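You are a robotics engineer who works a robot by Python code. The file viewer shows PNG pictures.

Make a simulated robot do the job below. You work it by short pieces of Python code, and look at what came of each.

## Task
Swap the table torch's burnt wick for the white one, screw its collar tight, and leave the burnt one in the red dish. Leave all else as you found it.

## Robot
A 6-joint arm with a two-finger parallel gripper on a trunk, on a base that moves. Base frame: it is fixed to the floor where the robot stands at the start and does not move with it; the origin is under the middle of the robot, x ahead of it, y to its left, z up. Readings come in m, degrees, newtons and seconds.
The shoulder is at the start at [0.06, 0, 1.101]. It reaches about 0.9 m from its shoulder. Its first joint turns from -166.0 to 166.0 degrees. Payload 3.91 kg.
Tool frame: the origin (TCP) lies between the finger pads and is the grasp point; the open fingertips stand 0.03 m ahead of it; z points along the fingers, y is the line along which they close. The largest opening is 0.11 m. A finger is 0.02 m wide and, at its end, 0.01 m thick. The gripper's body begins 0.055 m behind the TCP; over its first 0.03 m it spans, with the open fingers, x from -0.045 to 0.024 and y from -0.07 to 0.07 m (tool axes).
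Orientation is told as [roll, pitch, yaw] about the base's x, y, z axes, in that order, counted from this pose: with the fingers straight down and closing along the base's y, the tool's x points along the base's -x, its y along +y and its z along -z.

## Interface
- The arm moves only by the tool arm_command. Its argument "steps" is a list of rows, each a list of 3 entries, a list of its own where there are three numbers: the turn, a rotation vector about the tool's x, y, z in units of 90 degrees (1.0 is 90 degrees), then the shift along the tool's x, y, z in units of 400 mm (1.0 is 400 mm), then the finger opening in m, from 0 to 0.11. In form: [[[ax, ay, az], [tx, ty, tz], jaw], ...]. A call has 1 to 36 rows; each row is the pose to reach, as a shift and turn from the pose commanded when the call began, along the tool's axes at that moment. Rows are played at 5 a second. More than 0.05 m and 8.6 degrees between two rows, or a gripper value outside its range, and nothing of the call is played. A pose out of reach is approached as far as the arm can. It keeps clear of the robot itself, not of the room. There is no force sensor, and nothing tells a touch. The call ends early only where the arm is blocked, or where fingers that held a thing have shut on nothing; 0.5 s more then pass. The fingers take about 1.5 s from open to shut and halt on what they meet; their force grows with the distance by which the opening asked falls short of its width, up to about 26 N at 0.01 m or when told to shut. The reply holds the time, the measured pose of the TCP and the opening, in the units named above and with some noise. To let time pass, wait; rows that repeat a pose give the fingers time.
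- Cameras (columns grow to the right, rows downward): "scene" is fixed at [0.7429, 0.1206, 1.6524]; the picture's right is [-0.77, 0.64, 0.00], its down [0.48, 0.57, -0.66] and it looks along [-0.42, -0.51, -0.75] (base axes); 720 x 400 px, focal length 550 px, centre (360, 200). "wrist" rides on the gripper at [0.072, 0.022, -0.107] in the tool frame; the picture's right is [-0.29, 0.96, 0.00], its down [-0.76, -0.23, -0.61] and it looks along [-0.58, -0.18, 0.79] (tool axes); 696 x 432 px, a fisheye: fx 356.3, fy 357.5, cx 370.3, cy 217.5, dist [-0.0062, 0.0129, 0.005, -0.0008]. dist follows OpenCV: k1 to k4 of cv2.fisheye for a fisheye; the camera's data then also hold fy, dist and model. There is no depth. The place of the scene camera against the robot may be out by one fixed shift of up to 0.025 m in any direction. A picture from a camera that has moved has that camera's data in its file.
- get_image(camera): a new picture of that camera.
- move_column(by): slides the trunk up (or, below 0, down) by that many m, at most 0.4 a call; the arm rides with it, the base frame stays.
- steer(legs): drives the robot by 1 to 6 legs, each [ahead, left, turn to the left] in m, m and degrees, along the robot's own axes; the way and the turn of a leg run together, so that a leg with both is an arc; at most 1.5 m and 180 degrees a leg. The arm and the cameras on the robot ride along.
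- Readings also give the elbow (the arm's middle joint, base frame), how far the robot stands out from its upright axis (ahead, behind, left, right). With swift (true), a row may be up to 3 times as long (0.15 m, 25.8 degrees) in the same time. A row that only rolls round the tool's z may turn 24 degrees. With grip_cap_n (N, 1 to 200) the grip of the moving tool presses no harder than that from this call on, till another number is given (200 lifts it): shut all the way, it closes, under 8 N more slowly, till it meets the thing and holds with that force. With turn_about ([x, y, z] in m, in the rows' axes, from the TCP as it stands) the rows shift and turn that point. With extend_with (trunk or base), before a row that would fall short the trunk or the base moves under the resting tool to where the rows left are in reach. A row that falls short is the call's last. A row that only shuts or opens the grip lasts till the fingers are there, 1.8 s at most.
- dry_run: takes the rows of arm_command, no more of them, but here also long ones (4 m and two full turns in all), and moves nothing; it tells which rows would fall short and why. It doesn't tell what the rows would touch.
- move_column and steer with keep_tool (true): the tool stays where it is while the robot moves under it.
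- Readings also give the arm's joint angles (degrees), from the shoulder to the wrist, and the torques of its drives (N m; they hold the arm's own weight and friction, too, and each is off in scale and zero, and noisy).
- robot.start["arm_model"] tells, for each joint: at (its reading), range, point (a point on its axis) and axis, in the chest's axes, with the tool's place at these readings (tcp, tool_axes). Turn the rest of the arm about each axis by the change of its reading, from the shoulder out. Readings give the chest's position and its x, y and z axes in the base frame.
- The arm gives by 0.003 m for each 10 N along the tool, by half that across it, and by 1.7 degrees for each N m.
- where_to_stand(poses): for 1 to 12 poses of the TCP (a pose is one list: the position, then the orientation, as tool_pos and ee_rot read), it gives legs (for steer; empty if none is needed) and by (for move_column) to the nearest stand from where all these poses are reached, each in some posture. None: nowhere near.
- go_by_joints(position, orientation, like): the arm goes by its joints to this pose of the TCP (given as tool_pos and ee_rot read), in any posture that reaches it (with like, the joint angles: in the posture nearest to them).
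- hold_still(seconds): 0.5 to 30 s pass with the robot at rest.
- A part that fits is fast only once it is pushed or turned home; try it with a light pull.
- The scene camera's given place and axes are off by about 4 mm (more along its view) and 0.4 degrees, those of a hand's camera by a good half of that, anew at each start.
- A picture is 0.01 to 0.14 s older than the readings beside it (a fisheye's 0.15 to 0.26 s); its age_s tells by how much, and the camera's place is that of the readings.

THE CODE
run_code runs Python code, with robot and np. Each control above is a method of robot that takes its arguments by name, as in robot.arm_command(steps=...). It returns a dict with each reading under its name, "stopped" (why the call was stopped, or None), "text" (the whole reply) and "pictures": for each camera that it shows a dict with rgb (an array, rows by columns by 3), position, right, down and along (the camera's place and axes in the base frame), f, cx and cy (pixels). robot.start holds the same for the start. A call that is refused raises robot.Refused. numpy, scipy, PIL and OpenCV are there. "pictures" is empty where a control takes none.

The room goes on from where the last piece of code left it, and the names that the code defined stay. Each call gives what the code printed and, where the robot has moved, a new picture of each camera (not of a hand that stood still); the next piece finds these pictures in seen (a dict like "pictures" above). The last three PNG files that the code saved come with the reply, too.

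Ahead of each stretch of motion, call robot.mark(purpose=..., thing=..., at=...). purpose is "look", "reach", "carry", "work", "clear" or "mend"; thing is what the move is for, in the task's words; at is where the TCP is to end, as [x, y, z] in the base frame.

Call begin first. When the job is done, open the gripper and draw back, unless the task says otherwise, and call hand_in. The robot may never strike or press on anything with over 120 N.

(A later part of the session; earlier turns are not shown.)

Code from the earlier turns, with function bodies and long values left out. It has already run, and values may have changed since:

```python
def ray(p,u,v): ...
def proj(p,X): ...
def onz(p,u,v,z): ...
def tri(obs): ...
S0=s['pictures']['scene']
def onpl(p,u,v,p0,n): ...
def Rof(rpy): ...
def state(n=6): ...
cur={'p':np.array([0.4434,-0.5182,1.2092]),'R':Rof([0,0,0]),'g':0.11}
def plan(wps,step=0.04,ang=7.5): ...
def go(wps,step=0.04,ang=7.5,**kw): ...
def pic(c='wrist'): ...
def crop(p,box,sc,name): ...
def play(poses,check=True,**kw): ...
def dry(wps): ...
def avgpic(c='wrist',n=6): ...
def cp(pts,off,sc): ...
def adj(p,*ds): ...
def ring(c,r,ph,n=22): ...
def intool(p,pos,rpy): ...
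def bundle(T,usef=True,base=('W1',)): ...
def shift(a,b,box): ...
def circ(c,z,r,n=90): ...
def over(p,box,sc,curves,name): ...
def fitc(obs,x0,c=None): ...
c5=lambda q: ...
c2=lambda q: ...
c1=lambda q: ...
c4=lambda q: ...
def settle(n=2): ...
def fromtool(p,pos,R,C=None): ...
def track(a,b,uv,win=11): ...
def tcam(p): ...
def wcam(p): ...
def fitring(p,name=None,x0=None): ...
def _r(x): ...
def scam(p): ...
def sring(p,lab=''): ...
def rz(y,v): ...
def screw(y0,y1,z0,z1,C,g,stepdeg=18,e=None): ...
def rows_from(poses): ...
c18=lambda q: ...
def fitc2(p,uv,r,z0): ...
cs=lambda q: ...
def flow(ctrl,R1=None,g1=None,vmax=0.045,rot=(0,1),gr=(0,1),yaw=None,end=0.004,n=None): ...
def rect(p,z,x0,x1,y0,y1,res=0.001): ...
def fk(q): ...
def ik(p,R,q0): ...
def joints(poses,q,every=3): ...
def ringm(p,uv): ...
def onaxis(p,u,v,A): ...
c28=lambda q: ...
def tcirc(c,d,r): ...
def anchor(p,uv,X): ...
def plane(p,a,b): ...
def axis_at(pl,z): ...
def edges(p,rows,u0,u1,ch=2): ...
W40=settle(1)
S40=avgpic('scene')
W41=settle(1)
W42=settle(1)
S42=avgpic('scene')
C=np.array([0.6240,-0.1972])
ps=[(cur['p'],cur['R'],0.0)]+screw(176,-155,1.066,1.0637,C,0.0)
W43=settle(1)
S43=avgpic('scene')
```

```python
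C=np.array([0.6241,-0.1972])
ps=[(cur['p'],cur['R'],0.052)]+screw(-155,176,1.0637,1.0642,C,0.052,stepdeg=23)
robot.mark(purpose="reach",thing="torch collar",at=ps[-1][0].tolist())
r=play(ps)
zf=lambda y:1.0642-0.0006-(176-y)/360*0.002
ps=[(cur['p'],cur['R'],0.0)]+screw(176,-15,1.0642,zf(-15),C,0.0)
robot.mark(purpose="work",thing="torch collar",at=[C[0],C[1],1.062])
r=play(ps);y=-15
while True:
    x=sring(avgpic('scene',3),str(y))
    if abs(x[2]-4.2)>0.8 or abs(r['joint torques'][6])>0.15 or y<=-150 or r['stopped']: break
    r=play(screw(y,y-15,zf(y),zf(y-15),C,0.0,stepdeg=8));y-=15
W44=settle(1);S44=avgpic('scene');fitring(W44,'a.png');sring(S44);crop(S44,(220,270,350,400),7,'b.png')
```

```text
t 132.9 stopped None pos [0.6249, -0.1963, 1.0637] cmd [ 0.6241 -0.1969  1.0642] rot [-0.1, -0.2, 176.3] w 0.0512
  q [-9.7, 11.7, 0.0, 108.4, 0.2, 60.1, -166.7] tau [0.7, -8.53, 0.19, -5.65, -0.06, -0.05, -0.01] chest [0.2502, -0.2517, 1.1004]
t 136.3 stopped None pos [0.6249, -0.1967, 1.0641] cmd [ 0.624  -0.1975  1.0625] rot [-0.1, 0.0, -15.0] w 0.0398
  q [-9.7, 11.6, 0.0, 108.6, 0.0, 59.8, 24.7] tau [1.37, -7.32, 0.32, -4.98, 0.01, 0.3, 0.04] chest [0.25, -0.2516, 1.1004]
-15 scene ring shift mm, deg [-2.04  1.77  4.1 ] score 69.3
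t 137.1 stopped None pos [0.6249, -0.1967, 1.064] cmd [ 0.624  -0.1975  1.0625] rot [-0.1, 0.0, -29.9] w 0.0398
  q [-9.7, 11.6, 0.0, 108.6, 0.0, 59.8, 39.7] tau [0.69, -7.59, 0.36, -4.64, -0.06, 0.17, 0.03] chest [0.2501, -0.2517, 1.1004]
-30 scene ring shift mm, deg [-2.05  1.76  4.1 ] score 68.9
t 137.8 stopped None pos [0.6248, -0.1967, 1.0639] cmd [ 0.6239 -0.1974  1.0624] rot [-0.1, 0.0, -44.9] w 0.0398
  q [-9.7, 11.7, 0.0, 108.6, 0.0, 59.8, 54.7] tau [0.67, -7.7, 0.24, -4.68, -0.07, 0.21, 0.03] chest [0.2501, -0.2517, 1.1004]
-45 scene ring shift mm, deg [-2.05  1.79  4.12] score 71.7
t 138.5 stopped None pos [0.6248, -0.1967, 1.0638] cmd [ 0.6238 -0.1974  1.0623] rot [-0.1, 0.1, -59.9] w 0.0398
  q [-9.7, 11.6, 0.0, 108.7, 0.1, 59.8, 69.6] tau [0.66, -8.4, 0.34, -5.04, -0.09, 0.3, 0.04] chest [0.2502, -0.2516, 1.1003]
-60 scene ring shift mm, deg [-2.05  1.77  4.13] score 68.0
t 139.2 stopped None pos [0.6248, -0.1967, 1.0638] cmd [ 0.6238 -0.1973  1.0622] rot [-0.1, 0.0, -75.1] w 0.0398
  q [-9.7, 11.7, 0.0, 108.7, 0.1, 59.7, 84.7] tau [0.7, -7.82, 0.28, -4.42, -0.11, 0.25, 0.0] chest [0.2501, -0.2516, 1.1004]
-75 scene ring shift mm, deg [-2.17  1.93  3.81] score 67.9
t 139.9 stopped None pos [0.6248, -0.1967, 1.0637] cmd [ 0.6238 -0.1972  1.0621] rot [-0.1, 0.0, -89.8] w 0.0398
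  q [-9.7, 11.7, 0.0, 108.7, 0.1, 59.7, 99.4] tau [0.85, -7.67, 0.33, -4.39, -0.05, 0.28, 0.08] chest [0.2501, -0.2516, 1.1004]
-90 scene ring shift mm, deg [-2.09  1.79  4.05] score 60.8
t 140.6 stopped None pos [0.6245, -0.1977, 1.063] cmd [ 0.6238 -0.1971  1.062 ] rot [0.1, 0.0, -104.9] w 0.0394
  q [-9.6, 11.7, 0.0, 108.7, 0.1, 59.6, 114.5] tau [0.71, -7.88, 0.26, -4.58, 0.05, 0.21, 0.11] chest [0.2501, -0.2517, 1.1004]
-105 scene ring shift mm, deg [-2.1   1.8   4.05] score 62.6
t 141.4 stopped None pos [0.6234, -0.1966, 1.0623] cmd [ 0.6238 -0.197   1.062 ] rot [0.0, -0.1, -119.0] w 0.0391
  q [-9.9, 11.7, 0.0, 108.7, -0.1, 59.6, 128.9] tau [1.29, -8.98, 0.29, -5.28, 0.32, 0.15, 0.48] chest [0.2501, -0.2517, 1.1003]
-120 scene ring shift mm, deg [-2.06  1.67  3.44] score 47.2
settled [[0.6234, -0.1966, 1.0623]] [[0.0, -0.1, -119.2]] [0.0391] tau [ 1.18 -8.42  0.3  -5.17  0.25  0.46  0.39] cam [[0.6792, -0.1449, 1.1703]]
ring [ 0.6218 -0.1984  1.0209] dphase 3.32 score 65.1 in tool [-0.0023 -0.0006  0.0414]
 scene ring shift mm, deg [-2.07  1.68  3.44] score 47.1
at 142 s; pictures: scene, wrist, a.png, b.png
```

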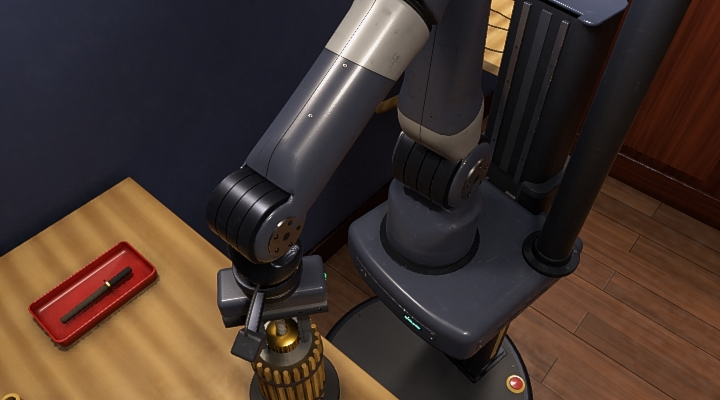

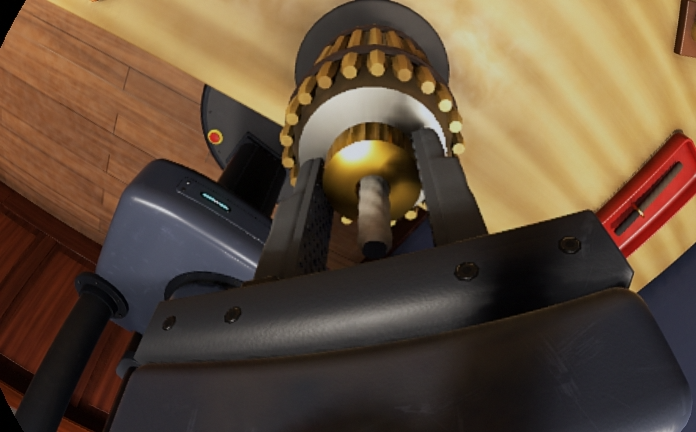

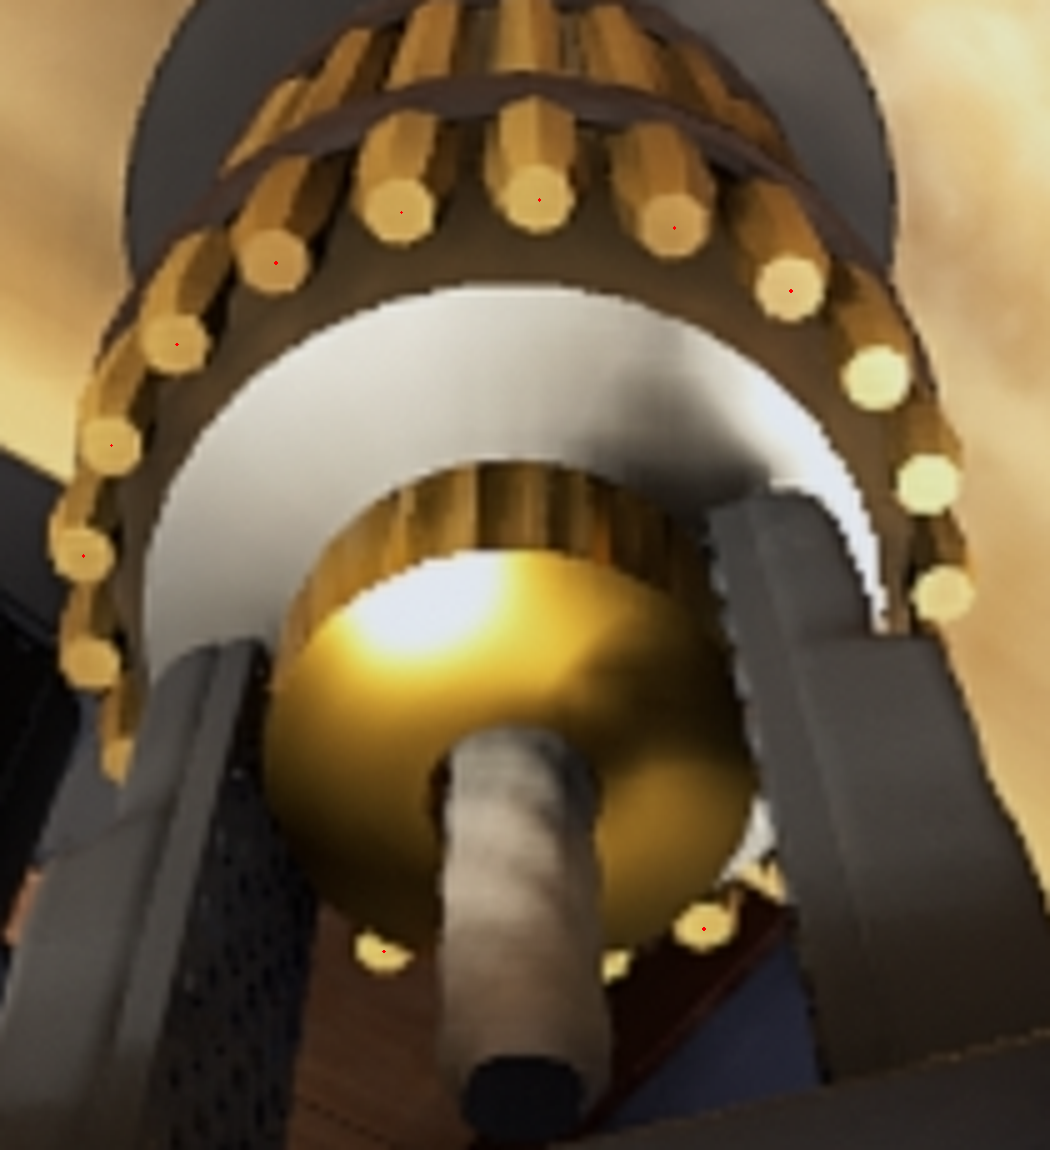

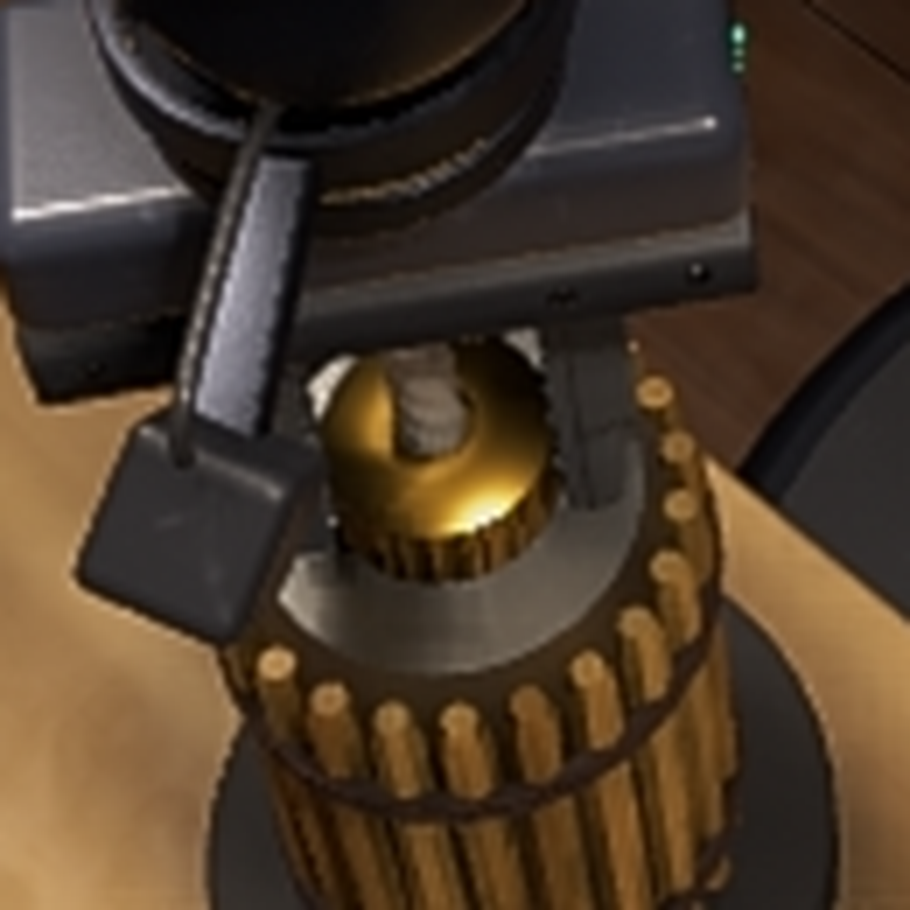

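```python
ps=screw(-120,-124,1.062,1.0612,C,0.0,stepdeg=2)
robot.mark(purpose="work",thing="torch collar",at=ps[-1][0].tolist())
r=play(ps)
W45=settle(1);S45=avgpic('scene');fitring(W45,'a.png');sring(S45)
```

```text
t 142.5 stopped None pos [0.6232, -0.1968, 1.0621] cmd [ 0.6239 -0.197   1.0612] rot [0.1, 0.0, -122.8] w 0.0397
  q [-9.8, 11.7, 0.0, 108.8, -0.1, 59.5, 132.6] tau [1.08, -8.15, 0.3, -4.33, 0.25, 0.15, 0.47] chest [0.2501, -0.2517, 1.1004]
settled [[0.6232, -0.1968, 1.0621]] [[0.0, -0.2, -122.9]] [0.0396] tau [ 0.6  -7.49  0.36 -4.59  0.01  0.31  0.5 ] cam [[0.6813, -0.1491, 1.1686]]
ring [ 0.6217 -0.1983  1.0211] dphase 3.45 score 64.6 in tool [-0.0019 -0.0005  0.041 ]
 scene ring shift mm, deg [-2.17  1.72  3.38] score 56.4
at 143 s; pictures: scene, wrist, a.png
```

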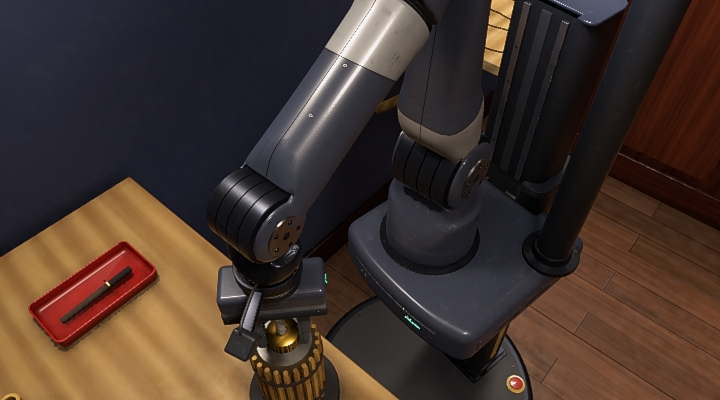

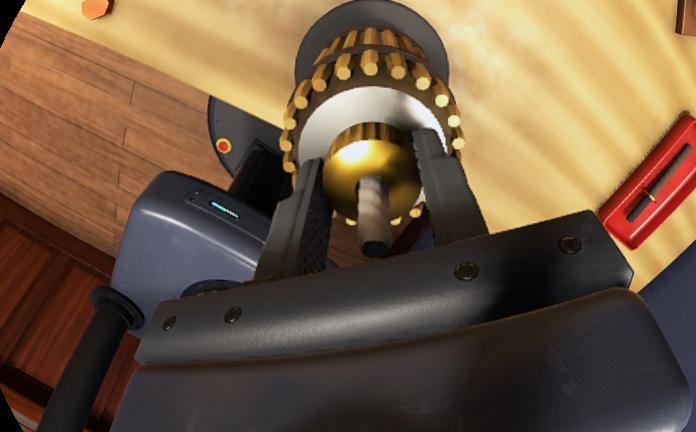

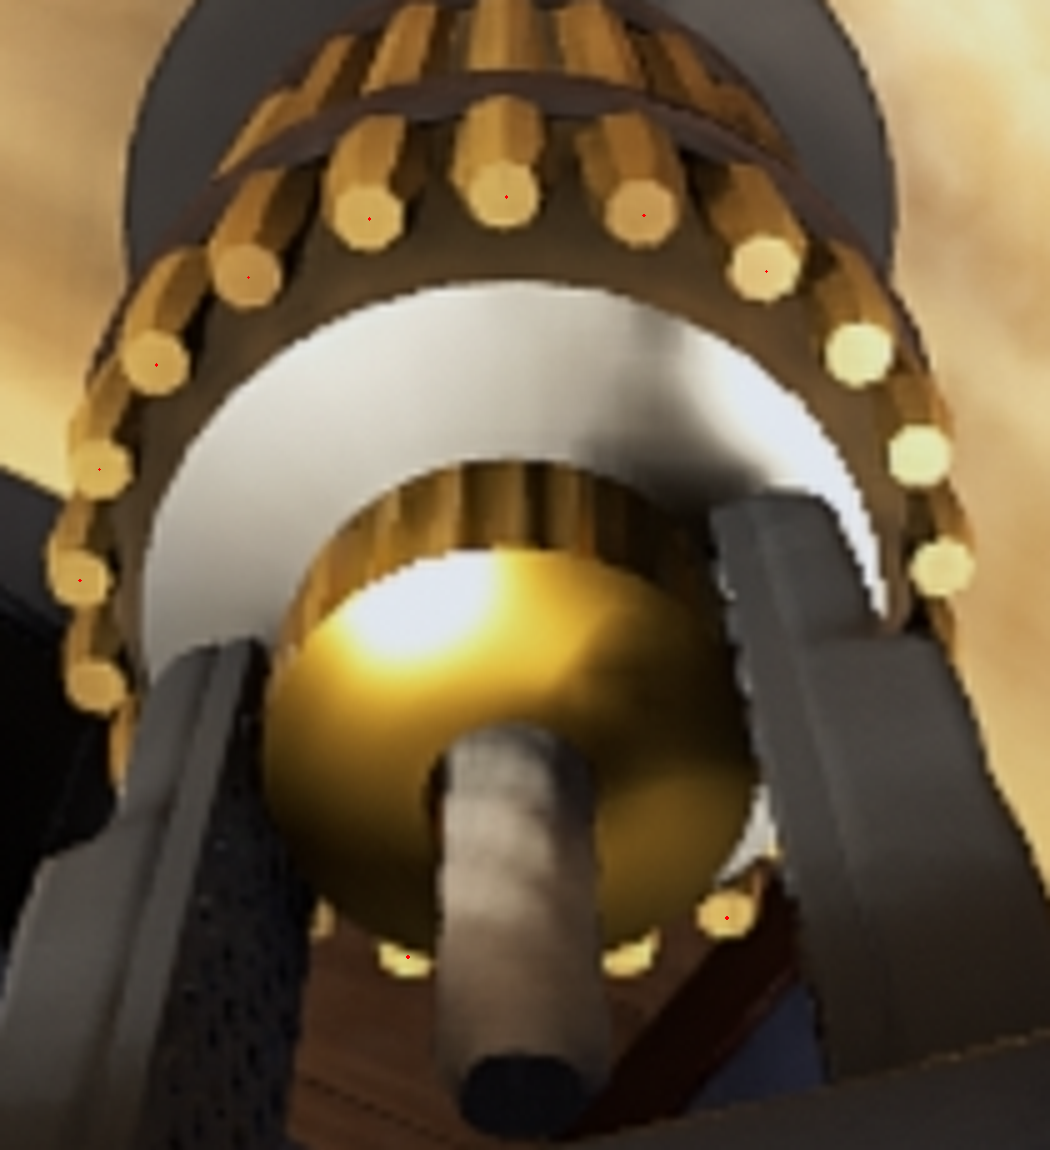

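```python
E=np.array([0.62,-0.29,1.21])
robot.mark(purpose="clear",thing="table torch",at=E.tolist())
p0=cur['p'].copy();first=(p0,cur['R'],0.06);g_=cur['g'];cur['g']=0.06
ps=[first]+flow([p0+[0,0,0.07],p0+[0,-0.02,0.14],E],None,0.08)
cur['g']=g_
r=play(ps)
W46=settle(1);S46=avgpic('scene');sring(S46)
a_=np.hstack([S0['rgb'][295:400,235:345],S46['rgb'][295:400,235:345]]);crop(a_,(0,0,220,105),6,'a.png')
crop(S46,(0,190,360,400),4,'b.png');print('dish',shift(S0,S46,(20,235,165,355)),'tube',shift(S0,S46,(0,388,26,400)))
```

```text
t 145.7 stopped None pos [0.6195, -0.2913, 1.2095] cmd [ 0.62 -0.29  1.21] rot [-0.1, 0.3, -124.0] w 0.0781
  q [7.5, 1.5, 0.0, 92.1, 0.3, 86.5, 116.5] tau [0.53, -7.08, 0.25, -7.24, -0.11, 0.07, 0.0] chest [0.25, -0.2519, 1.1004]
settled [[0.6194, -0.2911, 1.2094]] [[-0.1, 0.2, -124.1]] [0.0781] tau [ 0.28 -7.03  0.31 -7.19 -0.01  0.01  0.03] cam [[0.6797, -0.2445, 1.3176]]
 scene ring shift mm, deg [-2.2   1.86  3.27] score 86.1
dish (array([-0.5726, -0.2011], dtype=float32), 0.9463426118785007) tube (array([-0.1266, -0.1227], dtype=float32), 0.9814497704944392)
at 146 s; pictures: scene, wrist, a.png, b.png
```

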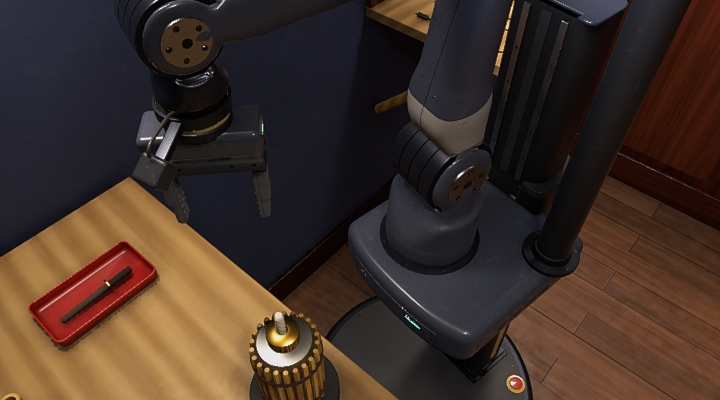

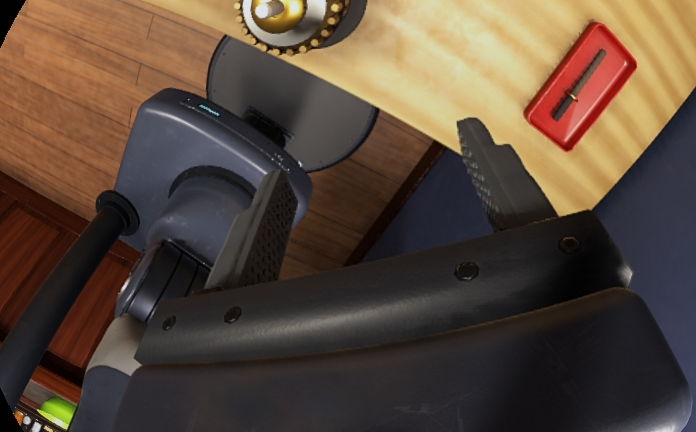

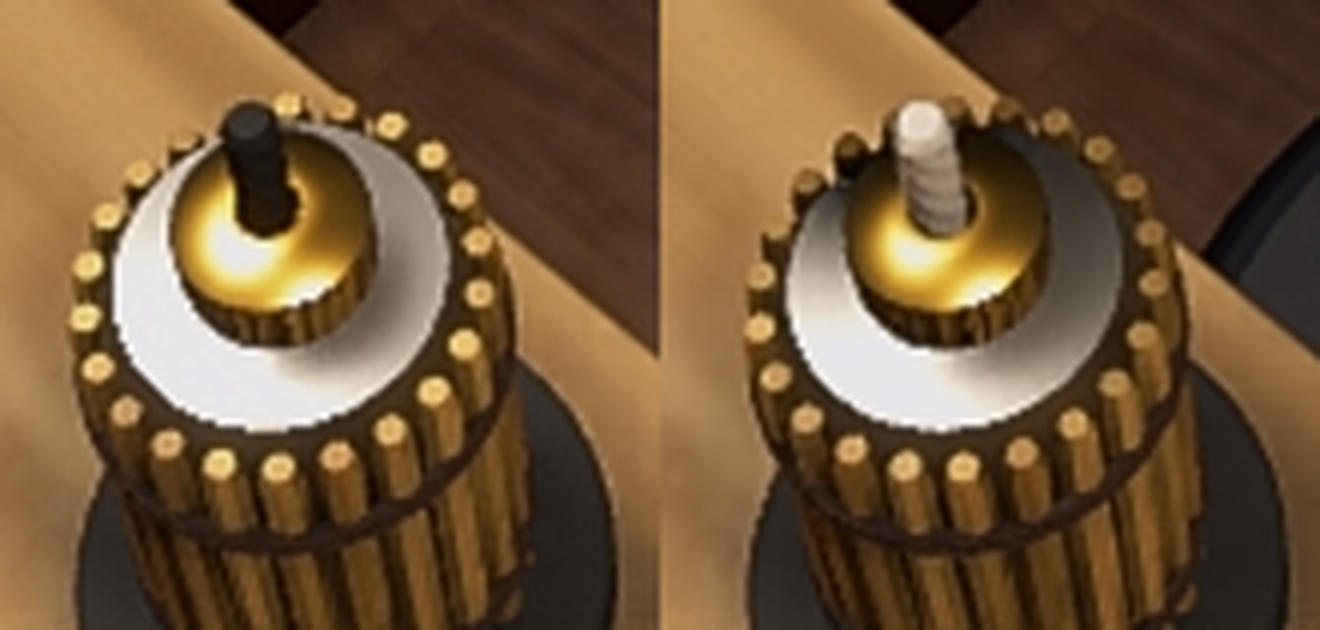

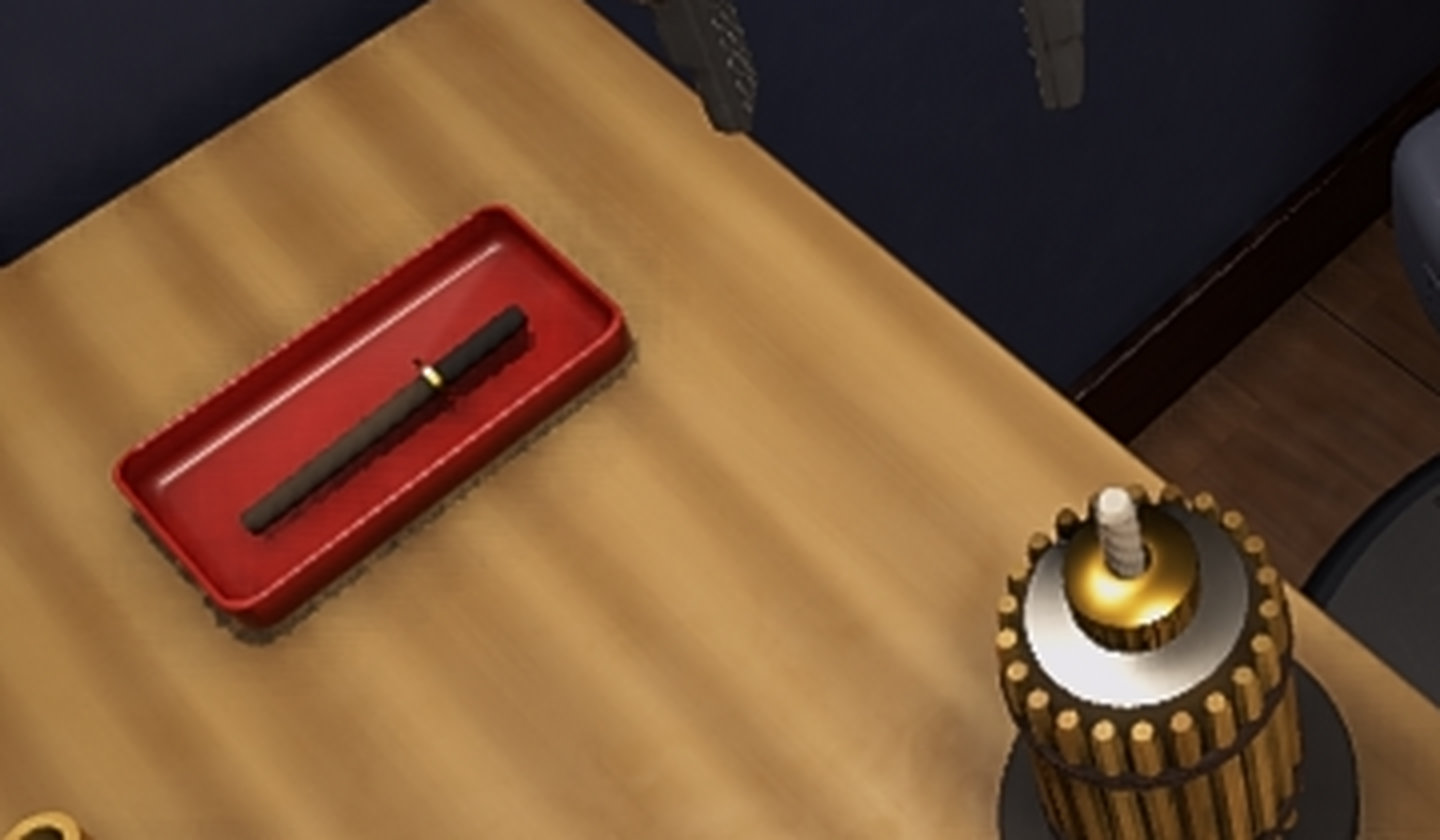

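Request:
hand_in()

```text
Handed in.
```

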